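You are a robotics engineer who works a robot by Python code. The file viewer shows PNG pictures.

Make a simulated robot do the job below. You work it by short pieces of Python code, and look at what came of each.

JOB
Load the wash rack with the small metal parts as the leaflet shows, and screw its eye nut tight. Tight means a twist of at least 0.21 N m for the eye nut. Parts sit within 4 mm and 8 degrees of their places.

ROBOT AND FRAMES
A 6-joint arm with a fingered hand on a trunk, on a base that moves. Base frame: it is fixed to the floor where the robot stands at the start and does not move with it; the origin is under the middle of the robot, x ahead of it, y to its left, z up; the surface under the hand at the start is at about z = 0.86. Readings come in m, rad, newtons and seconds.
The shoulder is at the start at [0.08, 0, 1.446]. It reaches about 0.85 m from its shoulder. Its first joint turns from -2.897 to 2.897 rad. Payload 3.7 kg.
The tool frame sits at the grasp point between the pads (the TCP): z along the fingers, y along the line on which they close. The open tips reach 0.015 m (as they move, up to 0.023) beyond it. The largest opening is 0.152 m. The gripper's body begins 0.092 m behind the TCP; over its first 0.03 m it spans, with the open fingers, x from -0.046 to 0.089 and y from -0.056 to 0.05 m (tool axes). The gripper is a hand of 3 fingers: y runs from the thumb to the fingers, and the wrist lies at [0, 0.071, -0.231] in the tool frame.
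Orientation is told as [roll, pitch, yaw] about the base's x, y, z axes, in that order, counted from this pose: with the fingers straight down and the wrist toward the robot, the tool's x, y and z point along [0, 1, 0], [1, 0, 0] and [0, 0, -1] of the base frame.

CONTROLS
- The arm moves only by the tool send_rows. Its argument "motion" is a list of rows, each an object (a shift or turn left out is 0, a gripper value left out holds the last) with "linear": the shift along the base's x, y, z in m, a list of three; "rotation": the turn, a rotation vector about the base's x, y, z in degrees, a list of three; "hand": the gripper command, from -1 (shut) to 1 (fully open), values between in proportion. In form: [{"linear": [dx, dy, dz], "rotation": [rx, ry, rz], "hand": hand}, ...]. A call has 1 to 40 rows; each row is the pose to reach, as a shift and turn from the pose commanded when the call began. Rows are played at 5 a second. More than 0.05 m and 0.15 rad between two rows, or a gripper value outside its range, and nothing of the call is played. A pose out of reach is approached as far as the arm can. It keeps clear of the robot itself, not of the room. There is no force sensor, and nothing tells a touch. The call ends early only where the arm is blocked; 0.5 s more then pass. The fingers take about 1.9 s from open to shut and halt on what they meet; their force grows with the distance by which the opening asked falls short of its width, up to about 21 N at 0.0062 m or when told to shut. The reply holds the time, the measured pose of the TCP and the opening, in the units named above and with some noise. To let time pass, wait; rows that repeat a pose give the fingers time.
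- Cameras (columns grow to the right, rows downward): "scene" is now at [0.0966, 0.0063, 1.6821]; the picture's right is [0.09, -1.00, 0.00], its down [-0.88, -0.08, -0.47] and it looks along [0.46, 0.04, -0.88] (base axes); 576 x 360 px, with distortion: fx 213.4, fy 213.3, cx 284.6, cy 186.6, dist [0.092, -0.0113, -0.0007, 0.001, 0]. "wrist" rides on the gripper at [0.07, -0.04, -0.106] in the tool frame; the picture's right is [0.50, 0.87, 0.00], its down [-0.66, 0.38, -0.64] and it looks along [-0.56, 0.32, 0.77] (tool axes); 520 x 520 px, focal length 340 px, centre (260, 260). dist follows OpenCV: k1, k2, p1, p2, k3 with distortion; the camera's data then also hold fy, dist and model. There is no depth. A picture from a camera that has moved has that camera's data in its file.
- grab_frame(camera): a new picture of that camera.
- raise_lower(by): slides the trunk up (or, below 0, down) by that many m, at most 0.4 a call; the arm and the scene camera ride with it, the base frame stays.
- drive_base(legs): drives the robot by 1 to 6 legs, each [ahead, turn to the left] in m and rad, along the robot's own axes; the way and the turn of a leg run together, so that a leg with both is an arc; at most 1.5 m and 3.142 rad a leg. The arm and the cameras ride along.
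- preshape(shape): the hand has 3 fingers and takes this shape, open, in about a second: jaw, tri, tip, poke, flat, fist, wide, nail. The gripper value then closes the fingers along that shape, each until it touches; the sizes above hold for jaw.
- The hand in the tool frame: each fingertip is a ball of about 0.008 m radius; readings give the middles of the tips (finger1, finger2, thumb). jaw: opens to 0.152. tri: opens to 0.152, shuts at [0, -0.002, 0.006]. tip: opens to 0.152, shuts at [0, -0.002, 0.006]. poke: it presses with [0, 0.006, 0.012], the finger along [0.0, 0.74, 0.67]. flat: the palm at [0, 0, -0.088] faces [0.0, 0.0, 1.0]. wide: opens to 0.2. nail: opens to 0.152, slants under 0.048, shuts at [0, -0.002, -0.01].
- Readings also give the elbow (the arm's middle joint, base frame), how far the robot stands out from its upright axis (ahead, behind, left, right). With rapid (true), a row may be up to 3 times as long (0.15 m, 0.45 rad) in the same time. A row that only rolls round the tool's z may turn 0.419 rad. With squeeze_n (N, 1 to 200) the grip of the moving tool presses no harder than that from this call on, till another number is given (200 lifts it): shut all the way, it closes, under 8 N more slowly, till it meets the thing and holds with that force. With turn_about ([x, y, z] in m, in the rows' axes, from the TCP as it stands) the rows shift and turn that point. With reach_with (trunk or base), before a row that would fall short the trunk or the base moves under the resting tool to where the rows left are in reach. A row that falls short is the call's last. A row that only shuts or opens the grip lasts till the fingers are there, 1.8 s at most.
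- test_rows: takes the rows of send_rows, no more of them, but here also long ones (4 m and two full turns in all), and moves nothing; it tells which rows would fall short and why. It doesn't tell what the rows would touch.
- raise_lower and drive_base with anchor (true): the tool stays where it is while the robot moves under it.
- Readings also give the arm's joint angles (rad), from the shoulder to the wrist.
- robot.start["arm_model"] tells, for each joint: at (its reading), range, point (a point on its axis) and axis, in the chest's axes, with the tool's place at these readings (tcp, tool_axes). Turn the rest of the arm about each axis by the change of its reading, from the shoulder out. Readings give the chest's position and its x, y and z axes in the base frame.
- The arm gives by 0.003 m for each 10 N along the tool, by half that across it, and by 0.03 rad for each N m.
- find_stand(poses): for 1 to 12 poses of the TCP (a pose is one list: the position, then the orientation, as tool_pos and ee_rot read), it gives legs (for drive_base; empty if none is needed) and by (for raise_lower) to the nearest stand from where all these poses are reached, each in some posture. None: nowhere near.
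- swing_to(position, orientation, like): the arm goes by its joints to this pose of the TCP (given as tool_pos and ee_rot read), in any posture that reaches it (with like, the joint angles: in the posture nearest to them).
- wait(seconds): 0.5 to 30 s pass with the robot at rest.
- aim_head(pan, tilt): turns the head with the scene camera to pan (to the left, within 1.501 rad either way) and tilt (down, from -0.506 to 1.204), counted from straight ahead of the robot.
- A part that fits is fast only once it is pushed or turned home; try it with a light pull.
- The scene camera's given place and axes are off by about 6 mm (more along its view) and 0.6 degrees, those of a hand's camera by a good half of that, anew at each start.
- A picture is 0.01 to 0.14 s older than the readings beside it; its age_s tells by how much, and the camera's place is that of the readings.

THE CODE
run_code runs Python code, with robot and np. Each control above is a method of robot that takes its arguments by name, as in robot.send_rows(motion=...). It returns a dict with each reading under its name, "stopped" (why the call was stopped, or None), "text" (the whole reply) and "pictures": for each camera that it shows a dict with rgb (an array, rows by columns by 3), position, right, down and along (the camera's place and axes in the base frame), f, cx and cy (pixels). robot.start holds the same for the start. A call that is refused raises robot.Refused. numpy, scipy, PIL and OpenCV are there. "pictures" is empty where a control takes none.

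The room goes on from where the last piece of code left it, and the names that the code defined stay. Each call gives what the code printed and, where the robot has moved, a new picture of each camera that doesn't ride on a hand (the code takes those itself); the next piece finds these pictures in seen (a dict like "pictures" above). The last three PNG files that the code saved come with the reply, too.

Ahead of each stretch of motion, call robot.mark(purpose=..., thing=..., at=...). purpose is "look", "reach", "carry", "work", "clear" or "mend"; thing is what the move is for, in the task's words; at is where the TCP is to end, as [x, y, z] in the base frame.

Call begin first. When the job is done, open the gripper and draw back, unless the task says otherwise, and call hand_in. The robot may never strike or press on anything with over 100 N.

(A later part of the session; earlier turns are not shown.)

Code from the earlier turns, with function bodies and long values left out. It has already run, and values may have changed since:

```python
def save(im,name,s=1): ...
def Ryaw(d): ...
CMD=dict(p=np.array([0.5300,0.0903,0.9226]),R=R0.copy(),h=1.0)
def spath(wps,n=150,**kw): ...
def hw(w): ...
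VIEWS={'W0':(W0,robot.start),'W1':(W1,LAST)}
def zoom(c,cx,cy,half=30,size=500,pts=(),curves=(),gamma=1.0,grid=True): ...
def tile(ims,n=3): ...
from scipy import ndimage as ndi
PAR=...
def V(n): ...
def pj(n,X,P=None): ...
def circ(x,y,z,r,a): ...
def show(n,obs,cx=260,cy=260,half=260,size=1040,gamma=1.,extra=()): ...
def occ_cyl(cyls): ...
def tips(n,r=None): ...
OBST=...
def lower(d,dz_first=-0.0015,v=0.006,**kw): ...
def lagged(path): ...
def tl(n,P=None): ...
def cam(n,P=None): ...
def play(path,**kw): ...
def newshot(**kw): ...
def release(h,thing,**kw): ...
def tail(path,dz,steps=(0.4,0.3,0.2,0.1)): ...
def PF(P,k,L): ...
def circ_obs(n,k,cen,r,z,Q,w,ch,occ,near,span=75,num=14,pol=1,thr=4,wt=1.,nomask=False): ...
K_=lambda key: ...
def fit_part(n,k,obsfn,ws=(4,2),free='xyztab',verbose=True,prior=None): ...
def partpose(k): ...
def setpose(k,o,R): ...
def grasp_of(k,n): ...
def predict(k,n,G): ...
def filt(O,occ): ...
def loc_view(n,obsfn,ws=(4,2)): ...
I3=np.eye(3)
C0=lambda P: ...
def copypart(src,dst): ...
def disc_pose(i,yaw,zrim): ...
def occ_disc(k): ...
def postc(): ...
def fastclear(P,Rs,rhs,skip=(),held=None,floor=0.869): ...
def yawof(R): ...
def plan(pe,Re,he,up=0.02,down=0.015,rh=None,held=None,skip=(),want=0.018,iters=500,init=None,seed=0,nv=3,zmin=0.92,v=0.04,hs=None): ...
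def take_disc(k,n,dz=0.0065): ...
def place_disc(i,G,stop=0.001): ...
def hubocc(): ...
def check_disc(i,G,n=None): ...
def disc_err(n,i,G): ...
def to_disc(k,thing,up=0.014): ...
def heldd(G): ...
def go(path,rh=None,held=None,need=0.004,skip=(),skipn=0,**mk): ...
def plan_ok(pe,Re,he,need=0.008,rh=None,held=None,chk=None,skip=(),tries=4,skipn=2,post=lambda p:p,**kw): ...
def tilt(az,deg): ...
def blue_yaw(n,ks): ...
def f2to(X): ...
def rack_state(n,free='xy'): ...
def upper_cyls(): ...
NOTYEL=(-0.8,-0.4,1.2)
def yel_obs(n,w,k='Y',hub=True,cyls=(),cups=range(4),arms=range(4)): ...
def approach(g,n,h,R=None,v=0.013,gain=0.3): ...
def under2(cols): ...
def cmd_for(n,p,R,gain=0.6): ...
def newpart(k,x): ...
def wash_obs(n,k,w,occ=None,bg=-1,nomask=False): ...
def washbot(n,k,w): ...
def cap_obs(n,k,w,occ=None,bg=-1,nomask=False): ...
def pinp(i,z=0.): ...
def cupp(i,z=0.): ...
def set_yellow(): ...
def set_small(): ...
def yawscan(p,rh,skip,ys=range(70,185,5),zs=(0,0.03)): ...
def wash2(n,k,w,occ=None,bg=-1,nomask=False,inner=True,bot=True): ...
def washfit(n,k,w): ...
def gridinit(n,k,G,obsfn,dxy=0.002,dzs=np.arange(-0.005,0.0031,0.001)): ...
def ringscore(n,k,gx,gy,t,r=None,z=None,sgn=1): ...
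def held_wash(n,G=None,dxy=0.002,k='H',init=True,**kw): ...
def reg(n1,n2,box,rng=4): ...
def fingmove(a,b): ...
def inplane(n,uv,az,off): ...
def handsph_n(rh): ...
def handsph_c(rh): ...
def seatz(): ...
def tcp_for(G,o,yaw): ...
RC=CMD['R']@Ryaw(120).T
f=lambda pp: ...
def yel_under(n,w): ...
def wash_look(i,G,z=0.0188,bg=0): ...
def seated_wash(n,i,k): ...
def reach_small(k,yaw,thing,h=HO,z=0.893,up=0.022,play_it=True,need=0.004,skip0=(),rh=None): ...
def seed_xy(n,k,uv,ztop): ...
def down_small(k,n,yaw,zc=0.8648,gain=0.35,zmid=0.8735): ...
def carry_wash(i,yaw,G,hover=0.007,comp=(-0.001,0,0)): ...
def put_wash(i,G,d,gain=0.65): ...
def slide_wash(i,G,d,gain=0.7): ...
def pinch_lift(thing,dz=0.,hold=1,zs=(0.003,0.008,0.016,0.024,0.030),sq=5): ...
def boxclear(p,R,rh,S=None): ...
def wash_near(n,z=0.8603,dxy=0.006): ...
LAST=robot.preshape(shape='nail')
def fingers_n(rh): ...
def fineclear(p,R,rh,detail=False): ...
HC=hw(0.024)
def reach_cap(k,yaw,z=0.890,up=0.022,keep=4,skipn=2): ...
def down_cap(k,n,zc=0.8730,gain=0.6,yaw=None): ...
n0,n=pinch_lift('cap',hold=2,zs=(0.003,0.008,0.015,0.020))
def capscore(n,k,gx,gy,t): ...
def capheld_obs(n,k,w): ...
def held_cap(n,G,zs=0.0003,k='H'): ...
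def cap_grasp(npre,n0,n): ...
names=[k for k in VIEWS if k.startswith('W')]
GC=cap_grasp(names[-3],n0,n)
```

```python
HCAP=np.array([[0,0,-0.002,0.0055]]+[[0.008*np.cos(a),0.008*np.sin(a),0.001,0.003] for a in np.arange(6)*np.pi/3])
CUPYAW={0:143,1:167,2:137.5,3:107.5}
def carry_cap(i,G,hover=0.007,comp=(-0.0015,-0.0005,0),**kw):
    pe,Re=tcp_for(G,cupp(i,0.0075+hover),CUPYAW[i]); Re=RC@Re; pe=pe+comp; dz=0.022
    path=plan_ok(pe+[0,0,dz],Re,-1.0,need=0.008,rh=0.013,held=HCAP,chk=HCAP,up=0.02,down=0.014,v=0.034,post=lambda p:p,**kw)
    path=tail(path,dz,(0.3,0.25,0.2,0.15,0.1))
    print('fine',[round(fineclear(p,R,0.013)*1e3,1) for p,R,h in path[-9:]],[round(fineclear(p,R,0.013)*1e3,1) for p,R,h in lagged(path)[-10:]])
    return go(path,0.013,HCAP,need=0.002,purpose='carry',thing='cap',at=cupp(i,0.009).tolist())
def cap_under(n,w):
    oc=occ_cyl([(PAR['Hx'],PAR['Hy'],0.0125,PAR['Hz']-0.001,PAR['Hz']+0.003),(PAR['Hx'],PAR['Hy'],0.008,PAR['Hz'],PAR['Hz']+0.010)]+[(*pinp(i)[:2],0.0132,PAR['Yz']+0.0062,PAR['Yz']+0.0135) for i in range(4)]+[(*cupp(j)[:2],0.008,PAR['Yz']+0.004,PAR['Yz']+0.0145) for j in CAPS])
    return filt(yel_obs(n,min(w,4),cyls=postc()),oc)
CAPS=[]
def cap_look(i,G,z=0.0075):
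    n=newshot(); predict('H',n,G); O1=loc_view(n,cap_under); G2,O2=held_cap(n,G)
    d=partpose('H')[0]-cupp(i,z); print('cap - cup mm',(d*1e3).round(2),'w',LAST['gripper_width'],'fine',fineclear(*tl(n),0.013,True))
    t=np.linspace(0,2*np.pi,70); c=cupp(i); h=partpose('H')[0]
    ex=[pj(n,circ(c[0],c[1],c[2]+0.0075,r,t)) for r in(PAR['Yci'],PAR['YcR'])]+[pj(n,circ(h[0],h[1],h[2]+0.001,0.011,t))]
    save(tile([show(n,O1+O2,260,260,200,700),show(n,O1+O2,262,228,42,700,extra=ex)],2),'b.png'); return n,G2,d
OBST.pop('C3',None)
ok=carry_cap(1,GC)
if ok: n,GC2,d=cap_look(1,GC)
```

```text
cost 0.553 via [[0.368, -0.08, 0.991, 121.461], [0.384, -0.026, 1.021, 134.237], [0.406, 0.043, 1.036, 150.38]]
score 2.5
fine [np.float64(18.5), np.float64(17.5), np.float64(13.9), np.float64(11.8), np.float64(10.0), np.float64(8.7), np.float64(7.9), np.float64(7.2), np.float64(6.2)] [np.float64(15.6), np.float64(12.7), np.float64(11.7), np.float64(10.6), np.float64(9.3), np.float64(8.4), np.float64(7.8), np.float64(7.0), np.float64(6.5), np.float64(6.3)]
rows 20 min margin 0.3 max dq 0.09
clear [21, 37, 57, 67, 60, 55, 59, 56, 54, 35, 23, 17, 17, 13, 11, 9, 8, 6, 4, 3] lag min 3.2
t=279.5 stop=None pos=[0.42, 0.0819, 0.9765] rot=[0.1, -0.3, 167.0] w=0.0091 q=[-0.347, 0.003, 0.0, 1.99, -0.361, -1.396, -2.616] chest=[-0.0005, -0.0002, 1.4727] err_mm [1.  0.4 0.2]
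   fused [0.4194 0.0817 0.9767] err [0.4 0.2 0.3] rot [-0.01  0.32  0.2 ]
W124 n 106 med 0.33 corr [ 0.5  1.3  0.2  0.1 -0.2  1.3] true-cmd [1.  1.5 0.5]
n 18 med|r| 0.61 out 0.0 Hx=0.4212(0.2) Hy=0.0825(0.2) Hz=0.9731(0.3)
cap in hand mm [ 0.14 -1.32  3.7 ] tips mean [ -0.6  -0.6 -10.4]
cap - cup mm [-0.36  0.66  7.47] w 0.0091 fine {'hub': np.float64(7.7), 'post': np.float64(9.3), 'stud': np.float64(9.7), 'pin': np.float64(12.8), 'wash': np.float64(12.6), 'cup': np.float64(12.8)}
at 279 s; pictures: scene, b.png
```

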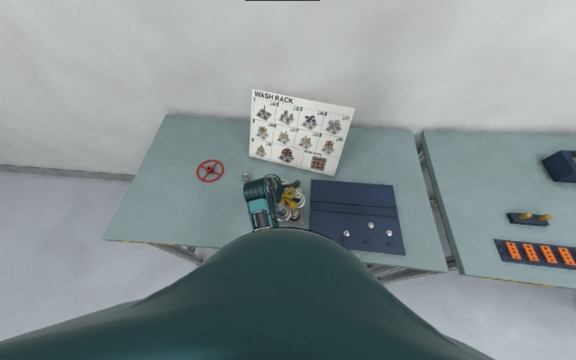

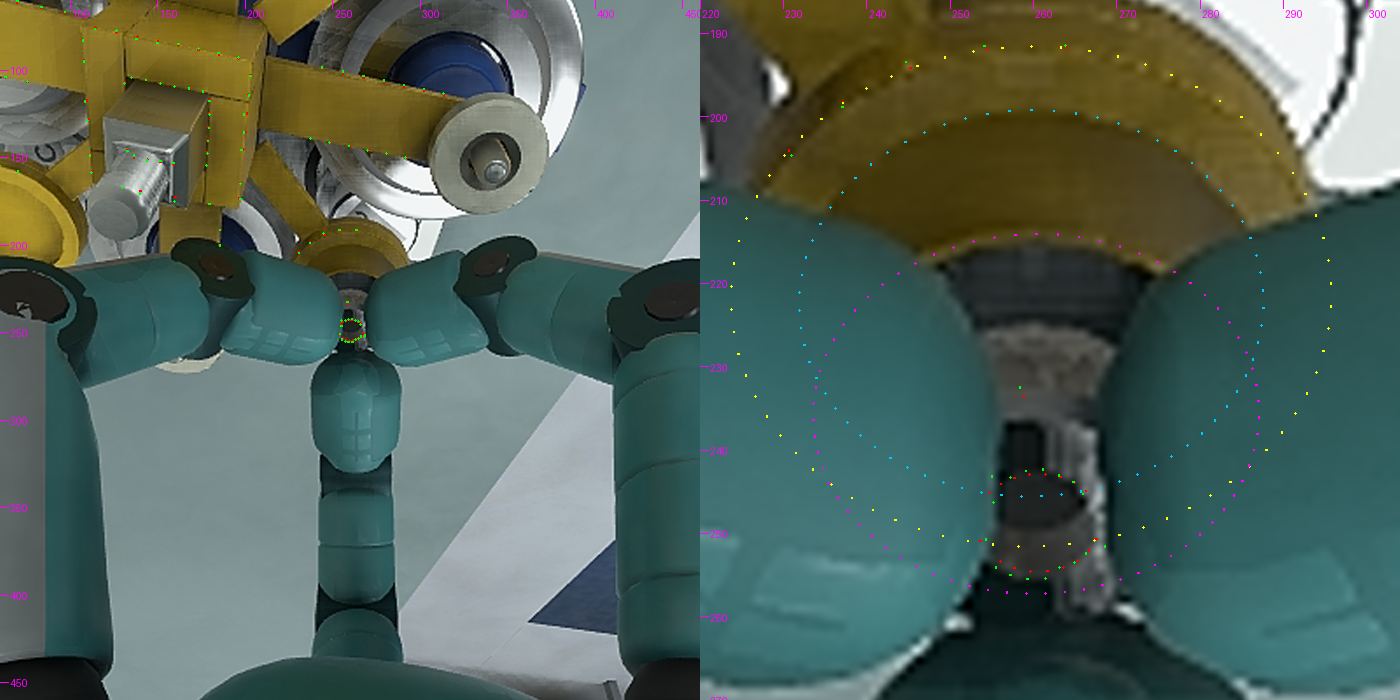

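```python
print(NOTYEL,PAR['Yci'],PAR['YcR'],PAR['Ych'])
def capheld_obs2(n,k,w):
    O=[dict(o,wt=0.4) for o in capheld_obs(n,k,w)[:2]]
    O.append(circ_obs(n,k,C0,K_('cR'),K_('cz0'),I3,w,NOTYEL,None,1,26,12,-1,thr=2,nomask=True))
    return O
def cup_local(n,i):
    newpart('U',cupp(i)); oc=occ_cyl([(PAR['Hx'],PAR['Hy'],0.0112,PAR['Hz']+0.0005,PAR['Hz']+0.002)])
    def ob(n,w): return [circ_obs(n,'U',C0,K_('Yci'),K_('Ych'),I3,w,None,oc,1,62,22,1,thr=1.5),circ_obs(n,'U',C0,K_('YcR'),K_('Ych'),I3,w,None,None,1,70,20,0,thr=1.5,wt=.6)]
    O=fit_part(n,'U',ob,ws=(2,1.5),free='xy',prior={'Ux':(cupp(i)[0],0.0005),'Uy':(cupp(i)[1],0.0005)},verbose=False); print('cup local shift',((partpose('U')[0]-cupp(i))*1e3).round(2),[len(o['t']) for o in O]); return O
def cap_eval(n,i,G,z=0.0075,loc=True):
    predict('H',n,G); O1=loc_view(n,cap_under) if loc else []; predict('H',n,G); c=partpose('H')[0]; setpose('H',c,np.eye(3))
    O2=fit_part(n,'H',lambda n,w:capheld_obs2(n,'H',w),ws=(2.5,1.5),free='xyz',prior={'Hx':(c[0],0.0005),'Hy':(c[1],0.0005),'Hz':(c[2],0.0003)})
    G2=grasp_of('H',n); O3=cup_local(n,i); u=partpose('U')[0]; h=partpose('H')[0]; d=h-u-[0,0,z]
    print('in hand',(G2[0]*1e3).round(2),'cap - cup mm',(d*1e3).round(2),'w',VIEWS[n][1]['gripper_width'],'fine',fineclear(*tl(n),0.013,True))
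    save(tile([show(n,O1+O2,260,260,200,700),show(n,O2+O3,262,228,42,700,gamma=0.8)],2),'b.png'); return n,G2,d
def cap_look(i,G,z=0.0075): return cap_eval(newshot(),i,G,z)
n,GC2,d=cap_eval(n,1,GC)
```

```text
(-0.8, -0.4, 1.2) 0.011940554426171061 0.01542119823693381 0.007480652874520221
W124 n 107 med 0.36 corr [ 0.6  1.3  0.2  0.1 -0.1  1.2] true-cmd [1.  1.5 0.5]
n 29 med|r| 0.16 out 0.03 Hx=0.4212(0.2) Hy=0.0830(0.2) Hz=0.9732(0.3)
cup local shift [0.08 0.02 0.  ] [21, 15]
in hand [-0.27 -1.15  3.66] cap - cup mm [-0.51  1.07  7.49] w 0.0091 fine {'hub': np.float64(7.7), 'post': np.float64(9.3), 'stud': np.float64(9.7), 'pin': np.float64(12.7), 'wash': np.float64(12.6), 'cup': np.float64(12.8)}
at 279 s; pictures: b.png
```

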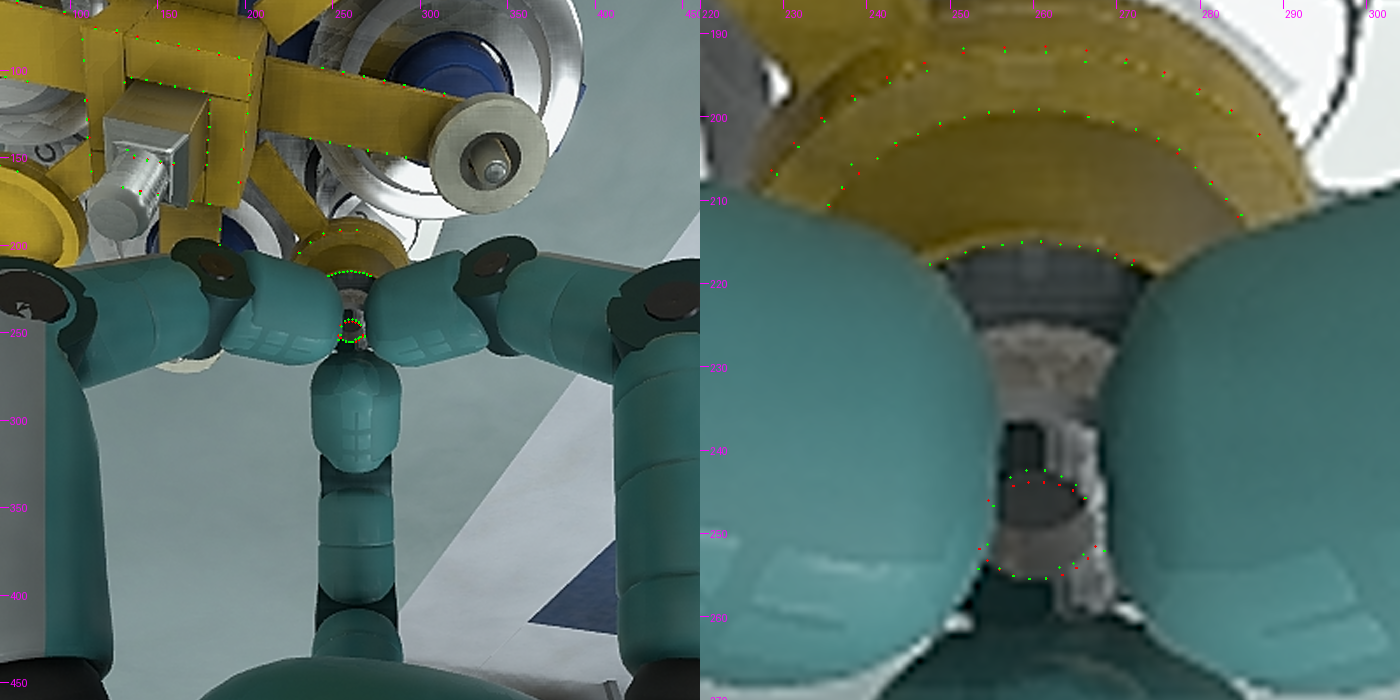

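```python
lower([-0.5*d[0],-0.5*d[1],-(d[2]-0.0022)],dz_first=-0.0015,v=0.0018)
n,GC3,d=cap_look(1,GC2)
```

```text
t=280.8 stop=None pos=[0.4206, 0.0807, 0.9722] rot=[0.1, -0.3, 167.0] w=0.0091 q=[-0.342, -0.002, 0.0, 1.976, -0.36, -1.377, -2.613] chest=[-0.0006, -0.0002, 1.4727] err_mm [ 1.3 -0.2  1.2]
   fused [0.4199 0.0808 0.972 ] err [ 0.6 -0.1  1. ] rot [0.02 0.3  0.18]
W125 n 108 med 0.36 corr [ 0.3  0.9 -0.   0.2 -0.3  1.2] true-cmd [0.9 0.8 0.9]
n 28 med|r| 0.17 out 0.04 Hx=0.4214(0.2) Hy=0.0818(0.2) Hz=0.9683(0.3)
cup local shift [0.1  0.05 0.  ] [14, 13]
in hand [-0.29 -1.25  3.68] cap - cup mm [-0.25 -0.16  2.6 ] w 0.0091 fine {'hub': np.float64(5.1), 'post': np.float64(6.8), 'stud': np.float64(8.5), 'pin': np.float64(8.5), 'wash': np.float64(7.7), 'cup': np.float64(7.9)}
at 281 s; pictures: scene, b.png
```

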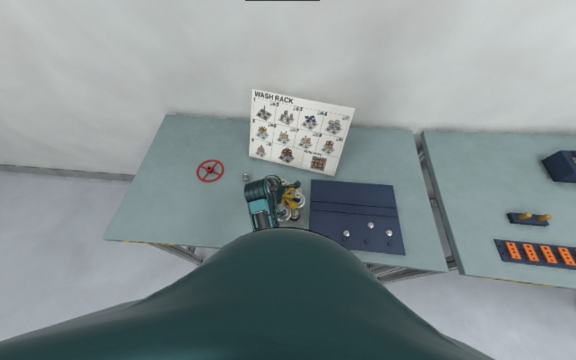

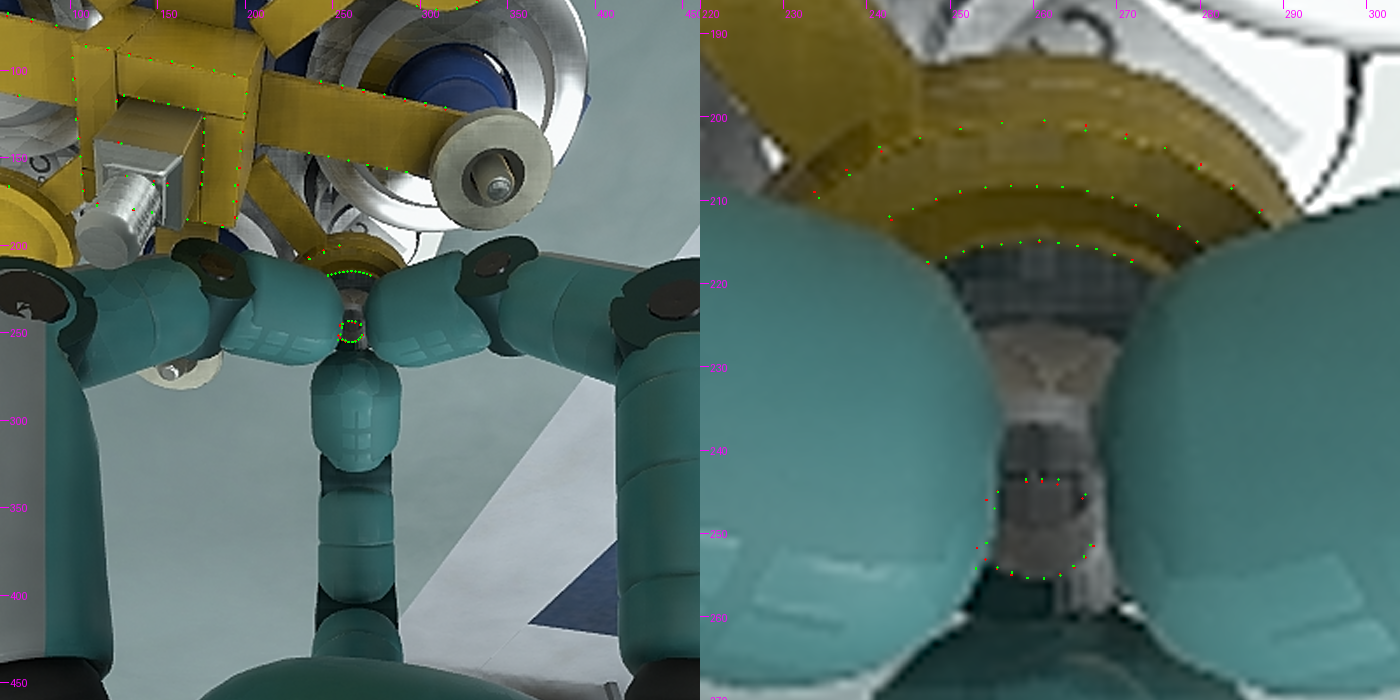

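```python
def cap_in(i,G,d,depth=0.0022,gain=0.5):
    p=CMD['p'].copy(); R=CMD['R']; tot=d[2]+depth
    play([(p+[-gain*d[0],-gain*d[1],-z],R,-1.0) for z in tot*np.array([0.25,0.5,0.75,1.0])])
    n=newshot(); predict('H',n,G); O1=loc_view(n,cap_under); predict('H',n,G); O3=cup_local(n,i); h=partpose('H')[0]; d=h-partpose('U')[0]-[0,0,0.0075]
    print('predicted cap - cup',(d*1e3).round(2),'fine',fineclear(*tl(n),0.016,True)); t=np.linspace(0,2*np.pi,70)
    ex=[pj(n,circ(h[0],h[1],h[2]+PAR['cH'],PAR['co'],t[::4])),pj(n,circ(h[0],h[1],h[2]+0.001,0.011,t))]
    prev=[k for k in VIEWS if k.startswith('W')][-2]
    save(tile([zoom(V(prev),262,228,42,700,gamma=0.8),show(n,O3,262,228,42,700,gamma=0.8,extra=ex)],2),'b.png'); return n,d
n,d=cap_in(1,GC3,d)
```

```text
t=282.1 stop=None pos=[0.4203, 0.0807, 0.9665] rot=[0.1, -0.3, 167.0] w=0.0095 q=[-0.342, -0.003, 0.0, 1.96, -0.361, -1.36, -2.606] chest=[-0.0007, -0.0001, 1.4727] err_mm [ 0.9 -0.3  0.3]
   fused [0.4201 0.0809 0.9668] err [ 0.7 -0.1  0.6] rot [0.01 0.29 0.17]
W126 n 105 med 0.44 corr [ 0.1  0.9  0.3 -0.3  0.5 -0.6] true-cmd [0.8 0.8 0.9]
cup local shift [ 0.01 -0.17  0.  ] [9, 9]
predicted cap - cup [-0.12  0.16 -2.25] fine {'hub': np.float64(2.9), 'post': np.float64(5.9), 'stud': np.float64(8.5), 'pin': np.float64(5.4), 'wash': np.float64(2.9), 'cup': np.float64(3.0)}
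at 282 s; pictures: scene, b.png
```

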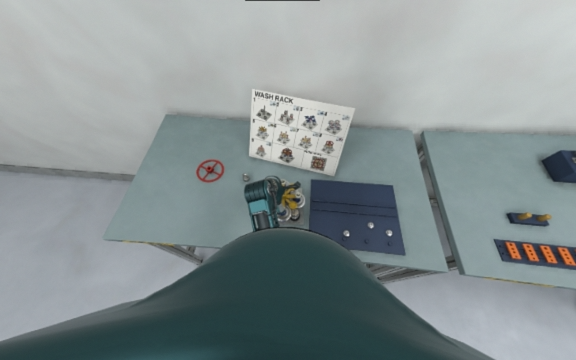

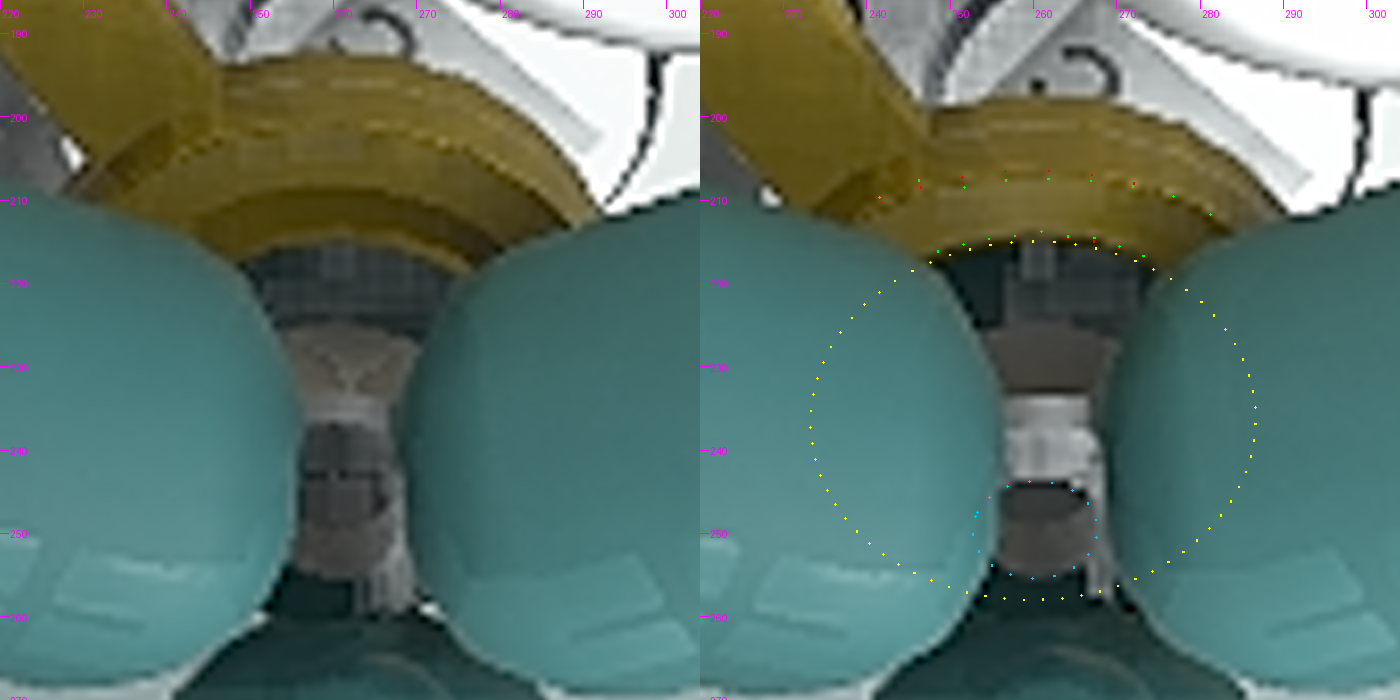

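```python
HR=hw(0.0175)
def cap_seat(n,i,free='xyzab'):
    k=f'K{i}'; newpart(k,cupp(i,0.004)); copypart(k,'H'); O1=loc_view(n,cap_under)
    def ob(n,w): return [circ_obs(n,k,C0,K_('co'),K_('cH'),I3,w,None,None,0,170,18,0,thr=1.5,nomask=True),
                         circ_obs(n,k,C0,K_('cn'),lambda P:P['cH']-0.0008,I3,min(w,2),None,None,1,50,10,0,thr=3),
                         circ_obs(n,k,C0,K_('cn'),lambda P:0.0025,I3,min(w,2),None,None,1,50,10,0,thr=3)]
    O=fit_part(n,k,ob,ws=(3,2),free=free,prior={k+'x':(PAR[k+'x'],0.0006),k+'y':(PAR[k+'y'],0.0006),k+'a':(0,.1),k+'b':(0,.1)})
    print('cap rel floor mm',((partpose(k)[0]-cupp(i,0.003))*1e3).round(1),'tilt',np.degrees([PAR[k+'a'],PAR[k+'b']]).round(1))
    prev=[q for q in VIEWS if q.startswith('W')][-2]
    save(tile([zoom(V(prev),262,228,42,700,gamma=0.8),show(n,O,262,228,42,700,gamma=0.8)],2),'b.png')
release(HR,'cap'); n=newshot(); print(LAST['fingertips']); cap_seat(n,1)
```

```text
t=283.0 stop=None pos=[0.4203, 0.0806, 0.9662] rot=[0.1, -0.3, 167.0] w=0.016 q=[-0.342, -0.003, 0.0, 1.96, -0.361, -1.36, -2.606] chest=[-0.0006, -0.0001, 1.4727] err_mm [ 0.9 -0.4 -0. ]
   fused [0.4202 0.0809 0.9666] err [ 0.8 -0.1  0.4] rot [0.01 0.29 0.17]
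[[0.0142, 0.0081, -0.0098], [-0.0135, 0.0083, -0.0102], [0.001, -0.016, -0.0099]]
W127 n 109 med 0.5 corr [-0.   1.   0.2 -0.   0.1 -0.7] true-cmd [0.8 0.8 0.6]
n 31 med|r| 0.2 out 0.0 K1x=0.4213(0.4) K1y=0.0815(0.5) K1z=0.9636(0.7) K1a=0.0053(29.4) K1b=0.0136(42.7)
cap rel floor mm [-0.3 -0.4  2.4] tilt [0.3 0.8]
at 283 s; pictures: scene, b.png
```

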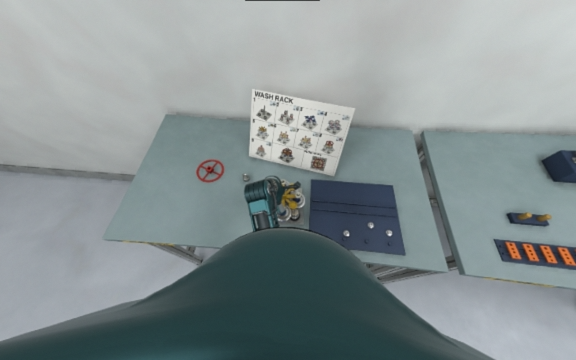

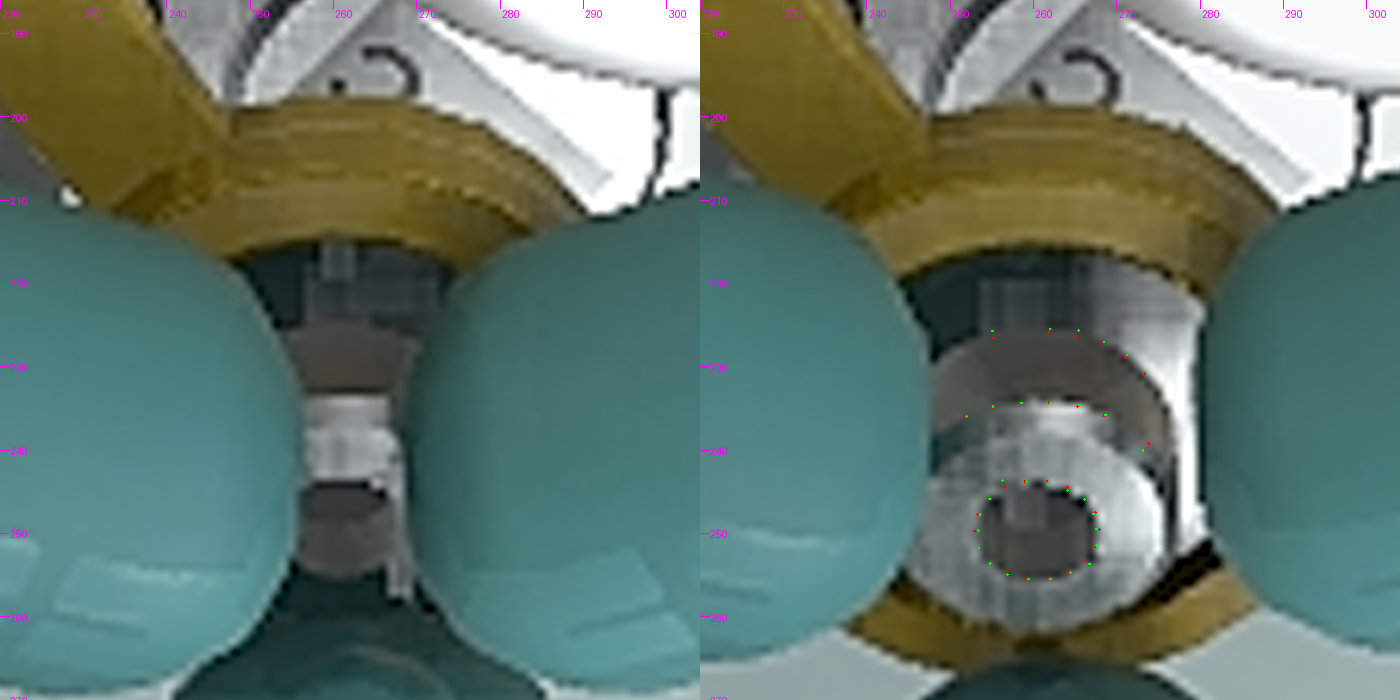

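```python
CAPS.append(1); OBST['K1']=[(*cupp(1)[:2],0.007,0.962,0.973)]
def reach_cap(k,yaw,z=0.888,rise=0.022,keep=7):
    pe=np.array([PAR[k+'x']-0.001,PAR[k+'y']+0.0005,z]); Re=RC@Ryaw(yaw); h0=CMD['h']; p0=CMD['p'].copy(); R0=CMD['R']
    pre=[(p0+[0,0,dz],R0,h0) for dz in rise*np.array([0.12,0.45])]
    CMD['p']=pre[-1][0]
    try: path=plan_ok(pe+[0,0,0.006],Re,HC,need=0.007,rh=0.02,up=0.026,down=0.012,v=0.04,skipn=2,post=lambda p:tail(p,0.006,(0.6,0.4)))
    finally: CMD['p']=p0
    path=[(p,R,h0 if i<keep else HC) for i,(p,R,h) in enumerate(pre+path)]
    print('fine',[round(float(fineclear(p,R,0.017))*1e3,1) for p,R,h in path[:9]],[round(float(fineclear(p,R,0.017))*1e3,1) for p,R,h in lagged(path)[:10]])
    return go(path,0.018,None,need=0.003,skipn=3,purpose='reach',thing='cap',at=[pe[0],pe[1],0.873])
def look_cap(k):
    n=newshot(); O=fit_part(n,k,lambda n,w:cap_obs(n,k,w),ws=(5,3,2),free='xyz',prior={k+'z':(0.8697,0.0006)}); save(tile([show(n,O,260,260,260,700),show(n,O,262,220,60,700)],2),'a.png'); return n
ok=reach_cap('C0',118)
if ok: n=look_cap('C0')
```

```text
cost 0.695 via [[0.415, 0.026, 1.046, 156.866], [0.418, -0.112, 1.012, 143.437], [0.417, -0.182, 0.982, 139.206]]
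score 2.9
fine [2.3, 4.5, 7.6, 11.4, 12.3, 26.3, 41.2, 51.7, 59.0] [2.1, 3.3, 6.3, 9.0, 8.2, 14.7, 28.6, 45.3, 51.1, 63.9]
rows 21 min margin 0.11 max dq 0.14
clear [-2, 0, 5, 10, 11, 25, 41, 50, 57, 67, 76, 92, 202, 207, 79, 56, 40, 26, 18, 15, 13] lag min 6.7
t=287.5 stop=None pos=[0.4127, -0.3149, 0.889] rot=[-0.1, -0.2, 118.0] w=0.0226 q=[0.702, 0.288, 0.0, 1.278, -0.298, -0.929, -2.662] chest=[-0.0005, -0.0004, 1.4727] err_mm [ 1.4 -0.6  1. ]
   fused [ 0.4122 -0.3155  0.8887] err [ 0.9 -1.2  0.7] rot [0.29 0.01 0.23]
n 57 med|r| 0.11 out 0.0 C0x=0.4120(0.2) C0y=-0.3160(0.3) C0z=0.8695(0.5)
at 288 s; pictures: scene, a.png
```

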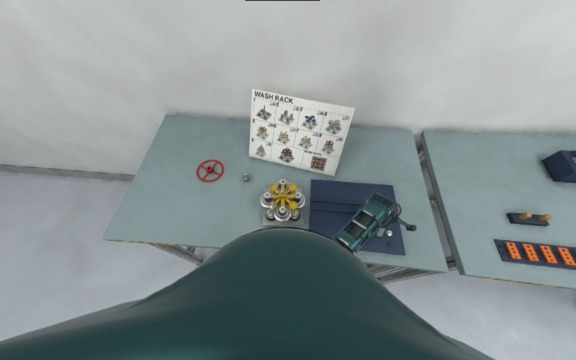

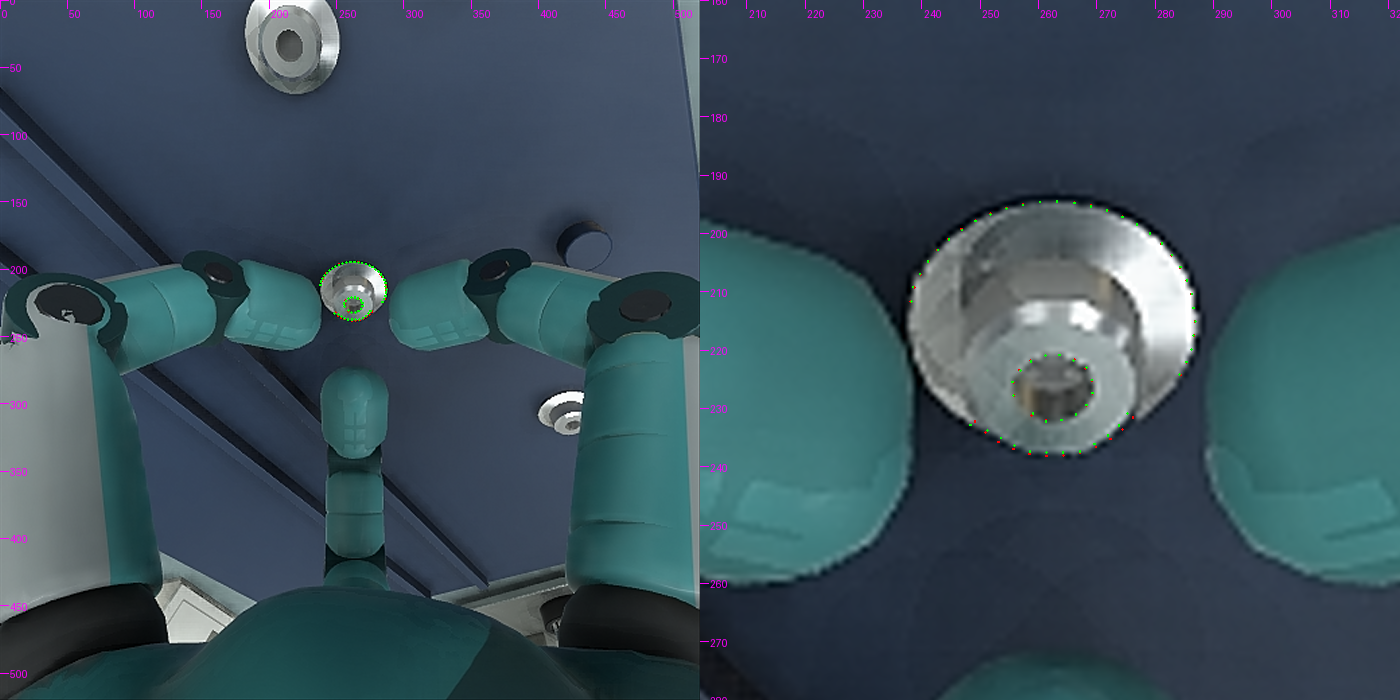

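```python
def take_cap(k,n,**kw):
    npre,d=down_cap(k,n,**kw); r=tl(npre)[0]-partpose('H')[0]
    if np.hypot(*r[:2])>0.002 or not 0.0022<r[2]<0.0045: print('NOT CENTRED'); return npre,None
    n0,n=pinch_lift('cap',hold=2,zs=(0.003,0.008,0.015,0.020)); G=cap_grasp(npre,n0,n); OBST.pop(k,None); return n,G
n,GC=take_cap('C0',n)
```

```text
rows 5 min margin 0.36 max dq 0.02
clear [21, 18, 16, 15, 14] lag min 14.1
t=288.8 stop=None pos=[0.4119, -0.3162, 0.8735] rot=[-0.1, -0.2, 118.0] w=0.0226 q=[0.705, 0.3, 0.0, 1.199, -0.312, -0.866, -2.639] chest=[-0.0006, -0.0002, 1.4727] err_mm [ 0.9 -0.9  0.5]
   fused [ 0.4116 -0.3159  0.8734] err [ 0.5 -0.6  0.4] rot [0.31 0.03 0.24]
n 45 med|r| 0.13 out 0.0 Hx=0.4118(0.2) Hy=-0.3154(0.3) Hz=0.8697(0.5)
[[0.0186, 0.0098, -0.0091], [-0.0168, 0.0096, -0.01], [0.0003, -0.0196, -0.0093]] tips rel cap [-0.8 -1.  13.2] tcp rel cap [-0.2 -0.5  3.7]
t=290.4 stop=None pos=[0.412, -0.3162, 0.8739] rot=[-0.1, -0.2, 118.0] w=0.0083 q=[0.705, 0.3, 0.0, 1.201, -0.312, -0.866, -2.639] chest=[-0.0007, -0.0002, 1.4727] err_mm [ 1.  -0.9  0.9]
   fused [ 0.4118 -0.3161  0.8738] err [ 0.7 -0.7  0.8] rot [ 0.28 -0.01  0.25]
[[0.0112, 0.0059, -0.0101], [-0.0121, 0.0067, -0.0097], [0.0002, -0.011, -0.0102]]
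t=291.6 stop=None pos=[0.4112, -0.316, 0.8919] rot=[-0.1, -0.2, 118.1] w=0.0083 q=[0.705, 0.288, 0.0, 1.29, -0.293, -0.939, -2.67] chest=[-0.0006, -0.0003, 1.4727] err_mm [ 0.2 -0.7 -1.1]
   fused [ 0.4117 -0.3161  0.8923] err [ 0.6 -0.8 -0.7] rot [ 0.27 -0.02  0.26]
[[0.0102, 0.0061, -0.0101], [-0.0121, 0.0067, -0.0097], [0.0, -0.0113, -0.01]]
before [-0.46  0.33  3.71]
n 18 med|r| 0.31 out 0.0 Hx=0.4121(0.2) Hy=-0.3155(0.3) Hz=0.8703(0.4)
cap in hand mm [-0.53  0.35  3.51] tips mean [ -0.2   0.5 -10. ]
n 20 med|r| 0.18 out 0.0 Hx=0.4118(0.2) Hy=-0.3156(0.3) Hz=0.8888(0.4)
cap in hand mm [-0.32  0.34  3.53] tips mean [-0.6  0.5 -9.9]
at 292 s; pictures: scene, b.png
```

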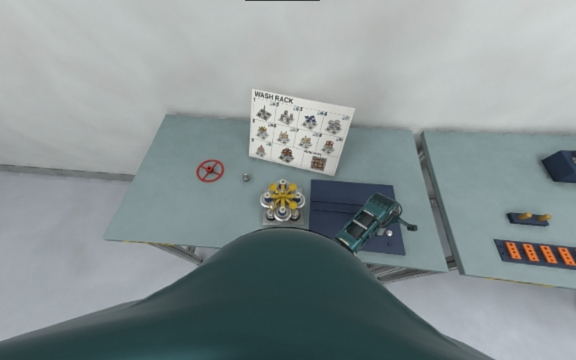

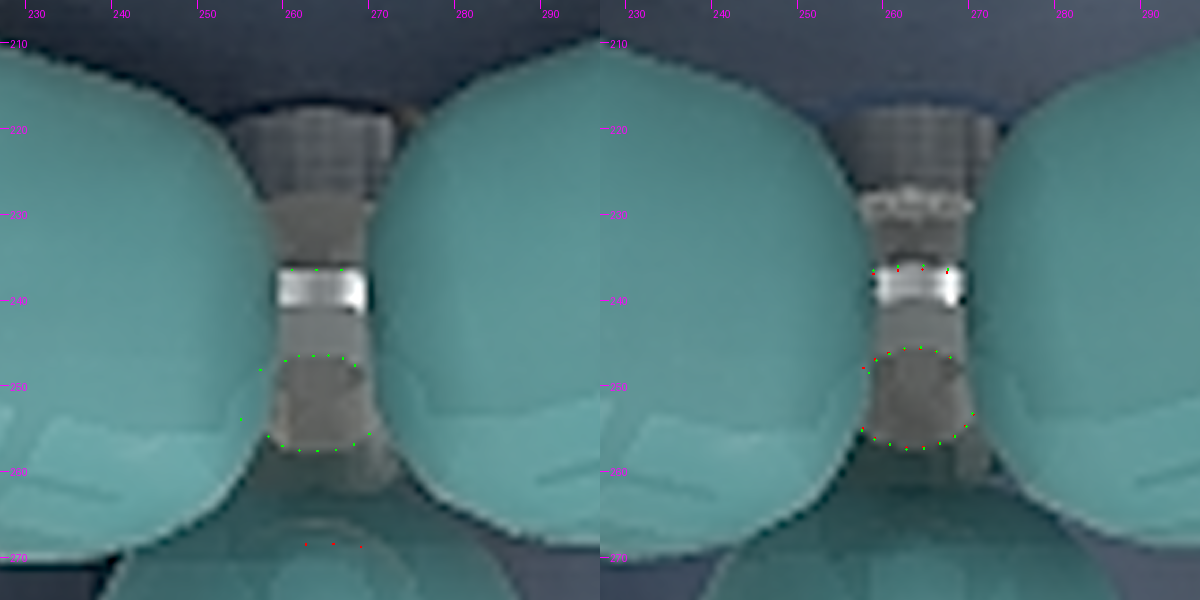

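```python
ok=carry_cap(0,GC,comp=(-0.0012,-0.001,0))
if ok: n,GC2,d=cap_look(0,GC)
```

```text
cost 0.684 via [[0.439, -0.189, 0.98, 123.732], [0.466, -0.07, 1.014, 135.115], [0.494, 0.046, 1.039, 136.911]]
score 1.7
fine [np.float64(19.2), np.float64(17.3), np.float64(13.3), np.float64(11.3), np.float64(9.7), np.float64(9.0), np.float64(8.6), np.float64(6.6), np.float64(5.6)] [np.float64(13.9), np.float64(11.1), np.float64(10.8), np.float64(10.0), np.float64(9.1), np.float64(8.7), np.float64(8.1), np.float64(6.5), np.float64(5.9), np.float64(5.7)]
rows 24 min margin 0.31 max dq 0.1
clear [37, 51, 60, 71, 90, 194, 194, 93, 74, 57, 47, 41, 29, 26, 23, 19, 16, 12, 10, 9, 7, 5, 3, 2] lag min 2.0
NOT PLAYED
at 292 s; pictures: none, as the robot has not moved
```

```python
def carry_cap(i,G,hover=0.007,comp=(-0.0015,-0.0005,0),**kw):
    pe,Re=tcp_for(G,cupp(i,0.0075+hover),CUPYAW[i]); Re=RC@Re; pe=pe+comp; dz=0.022
    path=plan_ok(pe+[0,0,dz],Re,-1.0,need=0.008,rh=0.013,held=HCAP,chk=HCAP,up=0.02,down=0.014,v=0.034,post=lambda p:p,**kw)
    path=tail(path,dz,(0.3,0.25,0.2,0.15,0.1)); f=[float(fineclear(p,R,0.013)) for p,R,h in path[-9:]+lagged(path)[-10:]]; print('fine min',round(min(f)*1e3,1))
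    if min(f)<0.004: print('NOT PLAYED'); return False
    return go(path,0.013,HCAP,need=0.0005,purpose='carry',thing='cap',at=cupp(i,0.009).tolist())
ok=carry_cap(0,GC,comp=(-0.0012,-0.001,0))
if ok: n,GC2,d=cap_look(0,GC)
```

```text
cost 0.684 via [[0.439, -0.189, 0.98, 123.732], [0.466, -0.07, 1.014, 135.115], [0.494, 0.046, 1.039, 136.911]]
score 1.7
fine min 5.6
rows 24 min margin 0.31 max dq 0.1
clear [37, 51, 60, 71, 90, 194, 194, 93, 74, 57, 47, 41, 29, 26, 23, 19, 16, 12, 10, 9, 7, 5, 3, 2] lag min 2.0
t=296.8 stop=None pos=[0.5018, 0.0864, 0.9747] rot=[-0.1, 0.0, 142.8] w=0.0074 q=[-0.342, 0.279, 0.0, 1.618, -0.569, -1.484, -2.22] chest=[-0.0005, -0.0001, 1.4727] err_mm [ 2.5 -1.3 -1.5]
   fused [0.5009 0.0869 0.9751] err [ 1.6 -0.8 -1.1] rot [ 0.14 -0.06 -0.02]
W132 n 98 med 0.43 corr [ 0.3  1.2  0.1 -0.   0.1 -1. ] true-cmd [ 1.9  0.4 -1. ]
n 29 med|r| 0.23 out 0.03 Hx=0.5014(0.2) Hy=0.0879(0.2) Hz=0.9716(0.3)
cup local shift [-0.44 -0.05  0.  ] [11, 14]
in hand [ 0.06 -0.3   3.71] cap - cup mm [ 1.41 -1.21  5.85] w 0.0074 fine {'hub': np.float64(5.4), 'post': np.float64(7.2), 'stud': np.float64(8.3), 'pin': np.float64(9.5), 'wash': np.float64(9.9), 'cup': np.float64(11.3)}
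at 297 s; pictures: scene, b.png
```

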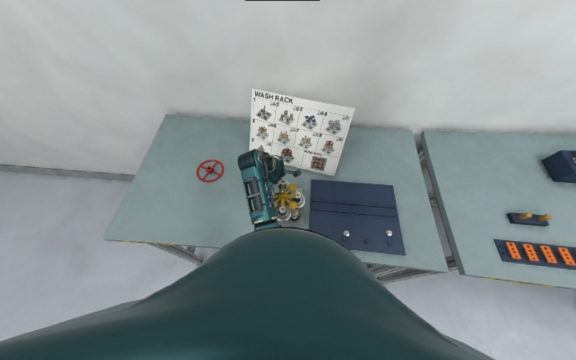

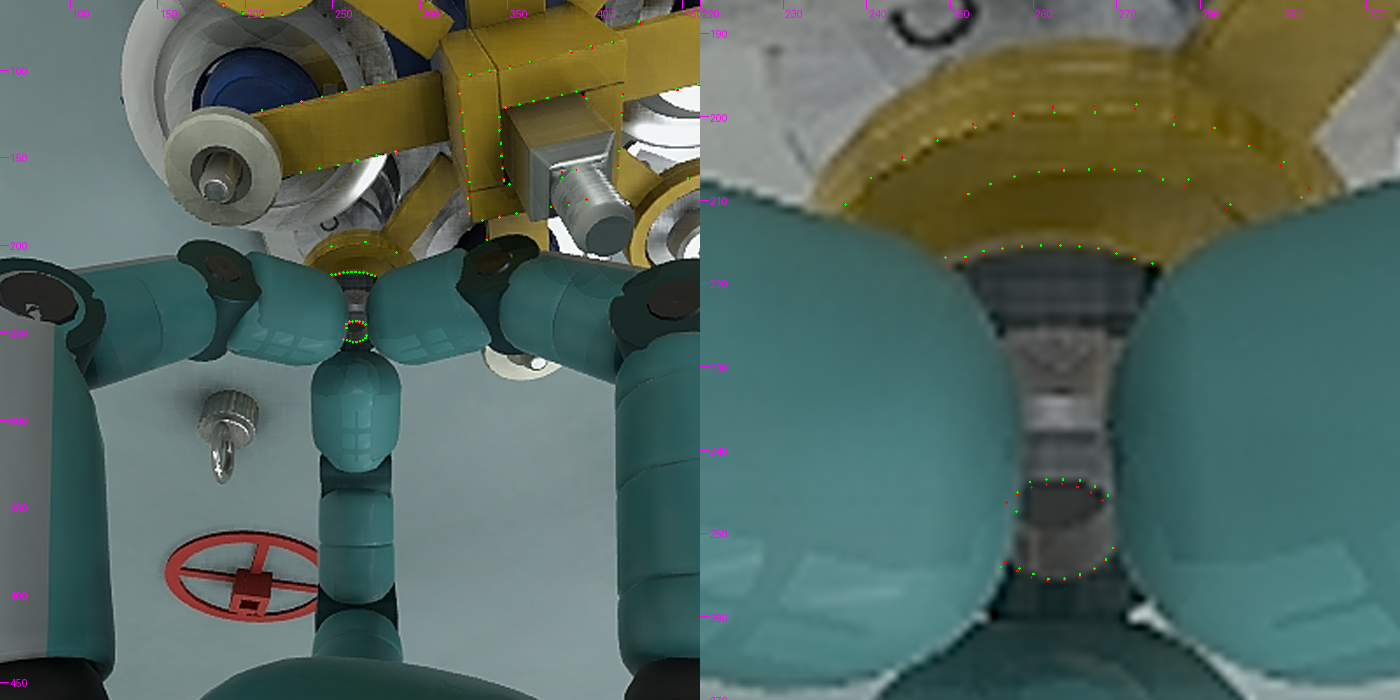

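```python
def fingmove(a,b,boxes=[(268,312,205,275),(235,292,258,300),(212,262,205,275)]):
    T=tips(b); c=T.mean(0); out=[]
    for t,box in zip(T,boxes):
        d=reg(a,b,box); u=(c-t); u[2]=0; u/=np.linalg.norm(u); J=np.c_[(pj(b,[t+u*1e-3])-pj(b,[t]))[0],(pj(b,[t+[0,0,1e-3]])-pj(b,[t]))[0]]
        out.append((d,np.linalg.lstsq(np.r_[J,[[0.2,0]]],np.r_[d,0],rcond=None)[0].round(2)))
    return out
names=[k for k in VIEWS if k.startswith('W')]; nL=names[-2]
print(fingmove(nL,n)); print(VIEWS[nL][1]['fingertips'],VIEWS[n][1]['fingertips']); print(fingmove('W123','W124'))
```

```text
[(array([1.  , 0.23]), array([-0.39,  0.4 ])), (array([0.47, 0.3 ]), array([0.03, 0.22])), (array([-0.9,  0. ]), array([-0.37,  0.24]))]
[[0.0102, 0.0061, -0.0101], [-0.0121, 0.0067, -0.0097], [0.0, -0.0113, -0.01]] [[0.0102, 0.0061, -0.0101], [-0.0108, 0.0071, -0.01], [0.0, -0.0113, -0.01]]
[(array([1.93, 0.93]), array([-0.7 ,  0.96])), (array([1.  , 0.73]), array([0.49, 0.93])), (array([0.16, 0.03]), array([ 0.07, -0.03]))]
at 297 s; pictures: none, as the robot has not moved
```

```python
def tealness(n):
    im=ndi.gaussian_filter(V(n)['rgb'].astype(float),(0.6,0.6,0)); r,g,b=im[...,0],im[...,1],im[...,2]; return np.clip(((g-r)/(g+1)-0.15)/0.2,0,1)*np.clip((1.12*g-b)/(0.1*g+1),0,1)
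def outl(n):
    im=ndi.gaussian_filter(V(n)['rgb'].astype(float),(0.7,1.5,0)); out=[]
    for x,y0,y1 in[(228,262,276),(298,262,276),(222,200,216),(302,200,216)]:
        ys=np.arange(y0,y1,0.1); c=np.array([ndi.map_coordinates(im[...,k],[ys,np.full_like(ys,x)],order=3) for k in range(3)]); g=np.linalg.norm(np.gradient(c,axis=1),axis=0); out.append(round(ys[g.argmax()],1))
    return out
for k in ('W122','W123','W124','W125','W126','W130','W131','W132'): print(k,outl(k),VIEWS[k][1]['time_s'])
save(tile([zoom(V(k),262,240,50,700) for k in('W131','W132')],2),'b.png')
```

```text
W122 [np.float64(269.5), np.float64(269.5), np.float64(208.3), np.float64(208.3)] 273.7
W123 [np.float64(269.5), np.float64(269.5), np.float64(208.3), np.float64(208.3)] 275.0
W124 [np.float64(268.5), np.float64(269.4), np.float64(207.5), np.float64(208.3)] 279.5
W125 [np.float64(268.6), np.float64(269.6), np.float64(207.7), np.float64(208.6)] 280.8
W126 [np.float64(269.5), np.float64(269.3), np.float64(208.8), np.float64(208.1)] 282.1
W130 [np.float64(270.5), np.float64(268.5), np.float64(208.5), np.float64(207.7)] 290.4
W131 [np.float64(270.0), np.float64(268.6), np.float64(208.4), np.float64(208.0)] 291.6
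W132 [np.float64(268.7), np.float64(268.4), np.float64(207.8), np.float64(207.5)] 296.8
at 297 s; pictures: b.png
```

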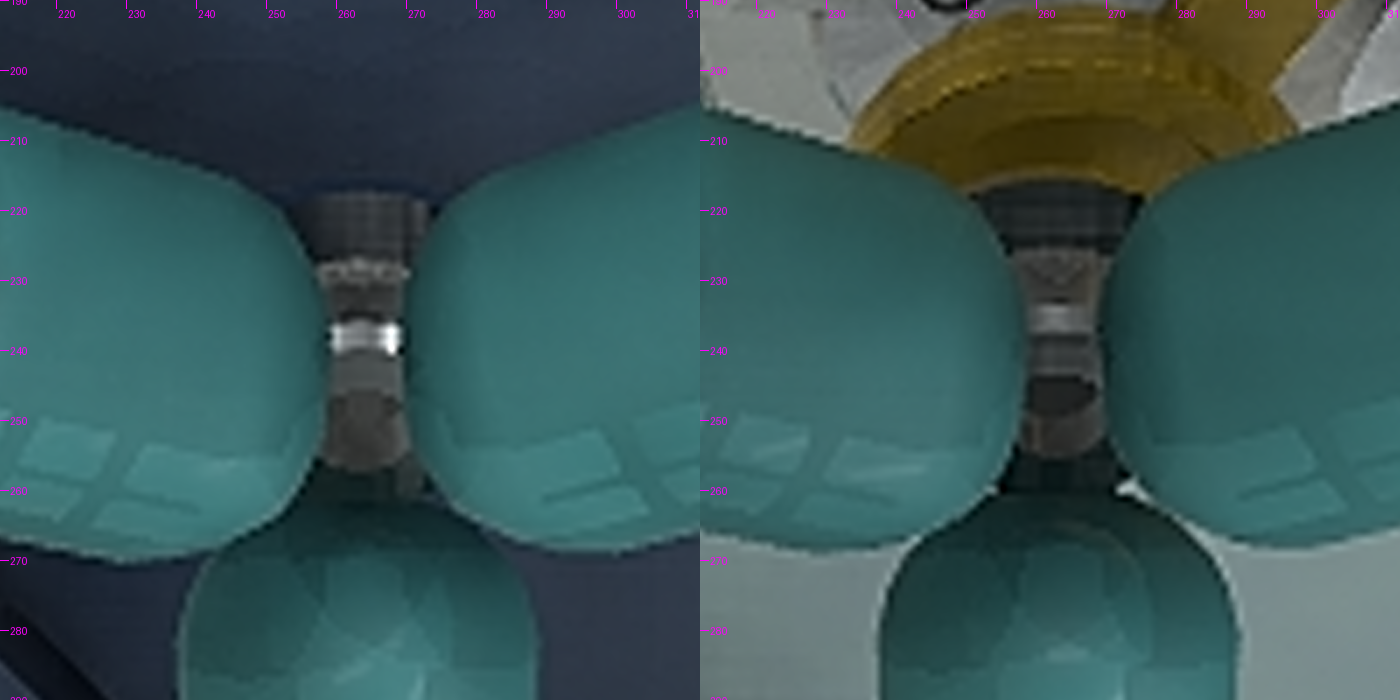

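```python
def cap_eval(n,i,G,z=0.0075,loc=True,sxy=0.0003,sz=0.001):
    predict('H',n,G); O1=loc_view(n,cap_under) if loc else []; predict('H',n,G); c=partpose('H')[0]; setpose('H',c,np.eye(3))
    O2=fit_part(n,'H',lambda n,w:capheld_obs2(n,'H',w),ws=(3,1.5),free='xyz',prior={'Hx':(c[0],sxy),'Hy':(c[1],sxy),'Hz':(c[2],sz)})
    G2=grasp_of('H',n); O3=cup_local(n,i); u=partpose('U')[0]; h=partpose('H')[0]; d=h-u-[0,0,z]
    print('in hand',(G2[0]*1e3).round(2),'cap - cup mm',(d*1e3).round(2),'w',VIEWS[n][1]['gripper_width'],'fine',{k:float(v) for k,v in fineclear(*tl(n),0.013,True).items()})
    save(tile([show(n,O1+O2,260,260,200,700),show(n,O2+O3,262,228,42,700,gamma=0.8)],2),'b.png'); return n,G2,d
n,GC2,d=cap_eval(n,0,GC)
lower([-0.6*d[0],-0.6*d[1],-(d[2]-0.002)],dz_first=-0.001,v=0.0012)
n,GC3,d=cap_look(0,GC2)
```

```text
W132 n 106 med 0.51 corr [ 0.4  1.2  0.2  0.   0.1 -1.1] true-cmd [ 1.9  0.4 -0.9]
n 29 med|r| 0.22 out 0.0 Hx=0.5013(0.2) Hy=0.0884(0.3) Hz=0.9708(0.4)
cup local shift [-0.43 -0.01  0.  ] [11, 14]
in hand [-0.32  0.09  4.52] cap - cup mm [ 1.33 -0.7   5.1 ] w 0.0074 fine {'hub': 5.4, 'post': 7.3, 'stud': 8.3, 'pin': 9.6, 'wash': 9.9, 'cup': 11.3}
t=297.9 stop=None pos=[0.4989, 0.0872, 0.9726] rot=[-0.1, 0.1, 142.7] w=0.0079 q=[-0.344, 0.272, 0.0, 1.621, -0.571, -1.48, -2.217] chest=[-0.0006, -0.0002, 1.4727] err_mm [ 0.4 -0.9 -0.5]
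   fused [0.4986 0.087  0.9732] err [ 0.1 -1.1  0. ] rot [ 0.08 -0.08 -0.05]
W133 n 107 med 0.41 corr [ 0.3  0.7  0.1  0.1  0.3 -1. ] true-cmd [ 0.4 -0.4  0.1]
n 30 med|r| 0.11 out 0.0 Hx=0.4991(0.2) Hy=0.0881(0.3) Hz=0.9689(0.4)
cup local shift [-0.17  0.    0.  ] [11, 11]
in hand [-0.35  0.13  4.39] cap - cup mm [-1.21 -1.04  3.15] w 0.0079 fine {'hub': 4.6, 'post': 6.9, 'stud': 9.0, 'pin': 7.4, 'wash': 8.1, 'cup': 9.2}
at 298 s; pictures: scene, b.png
```

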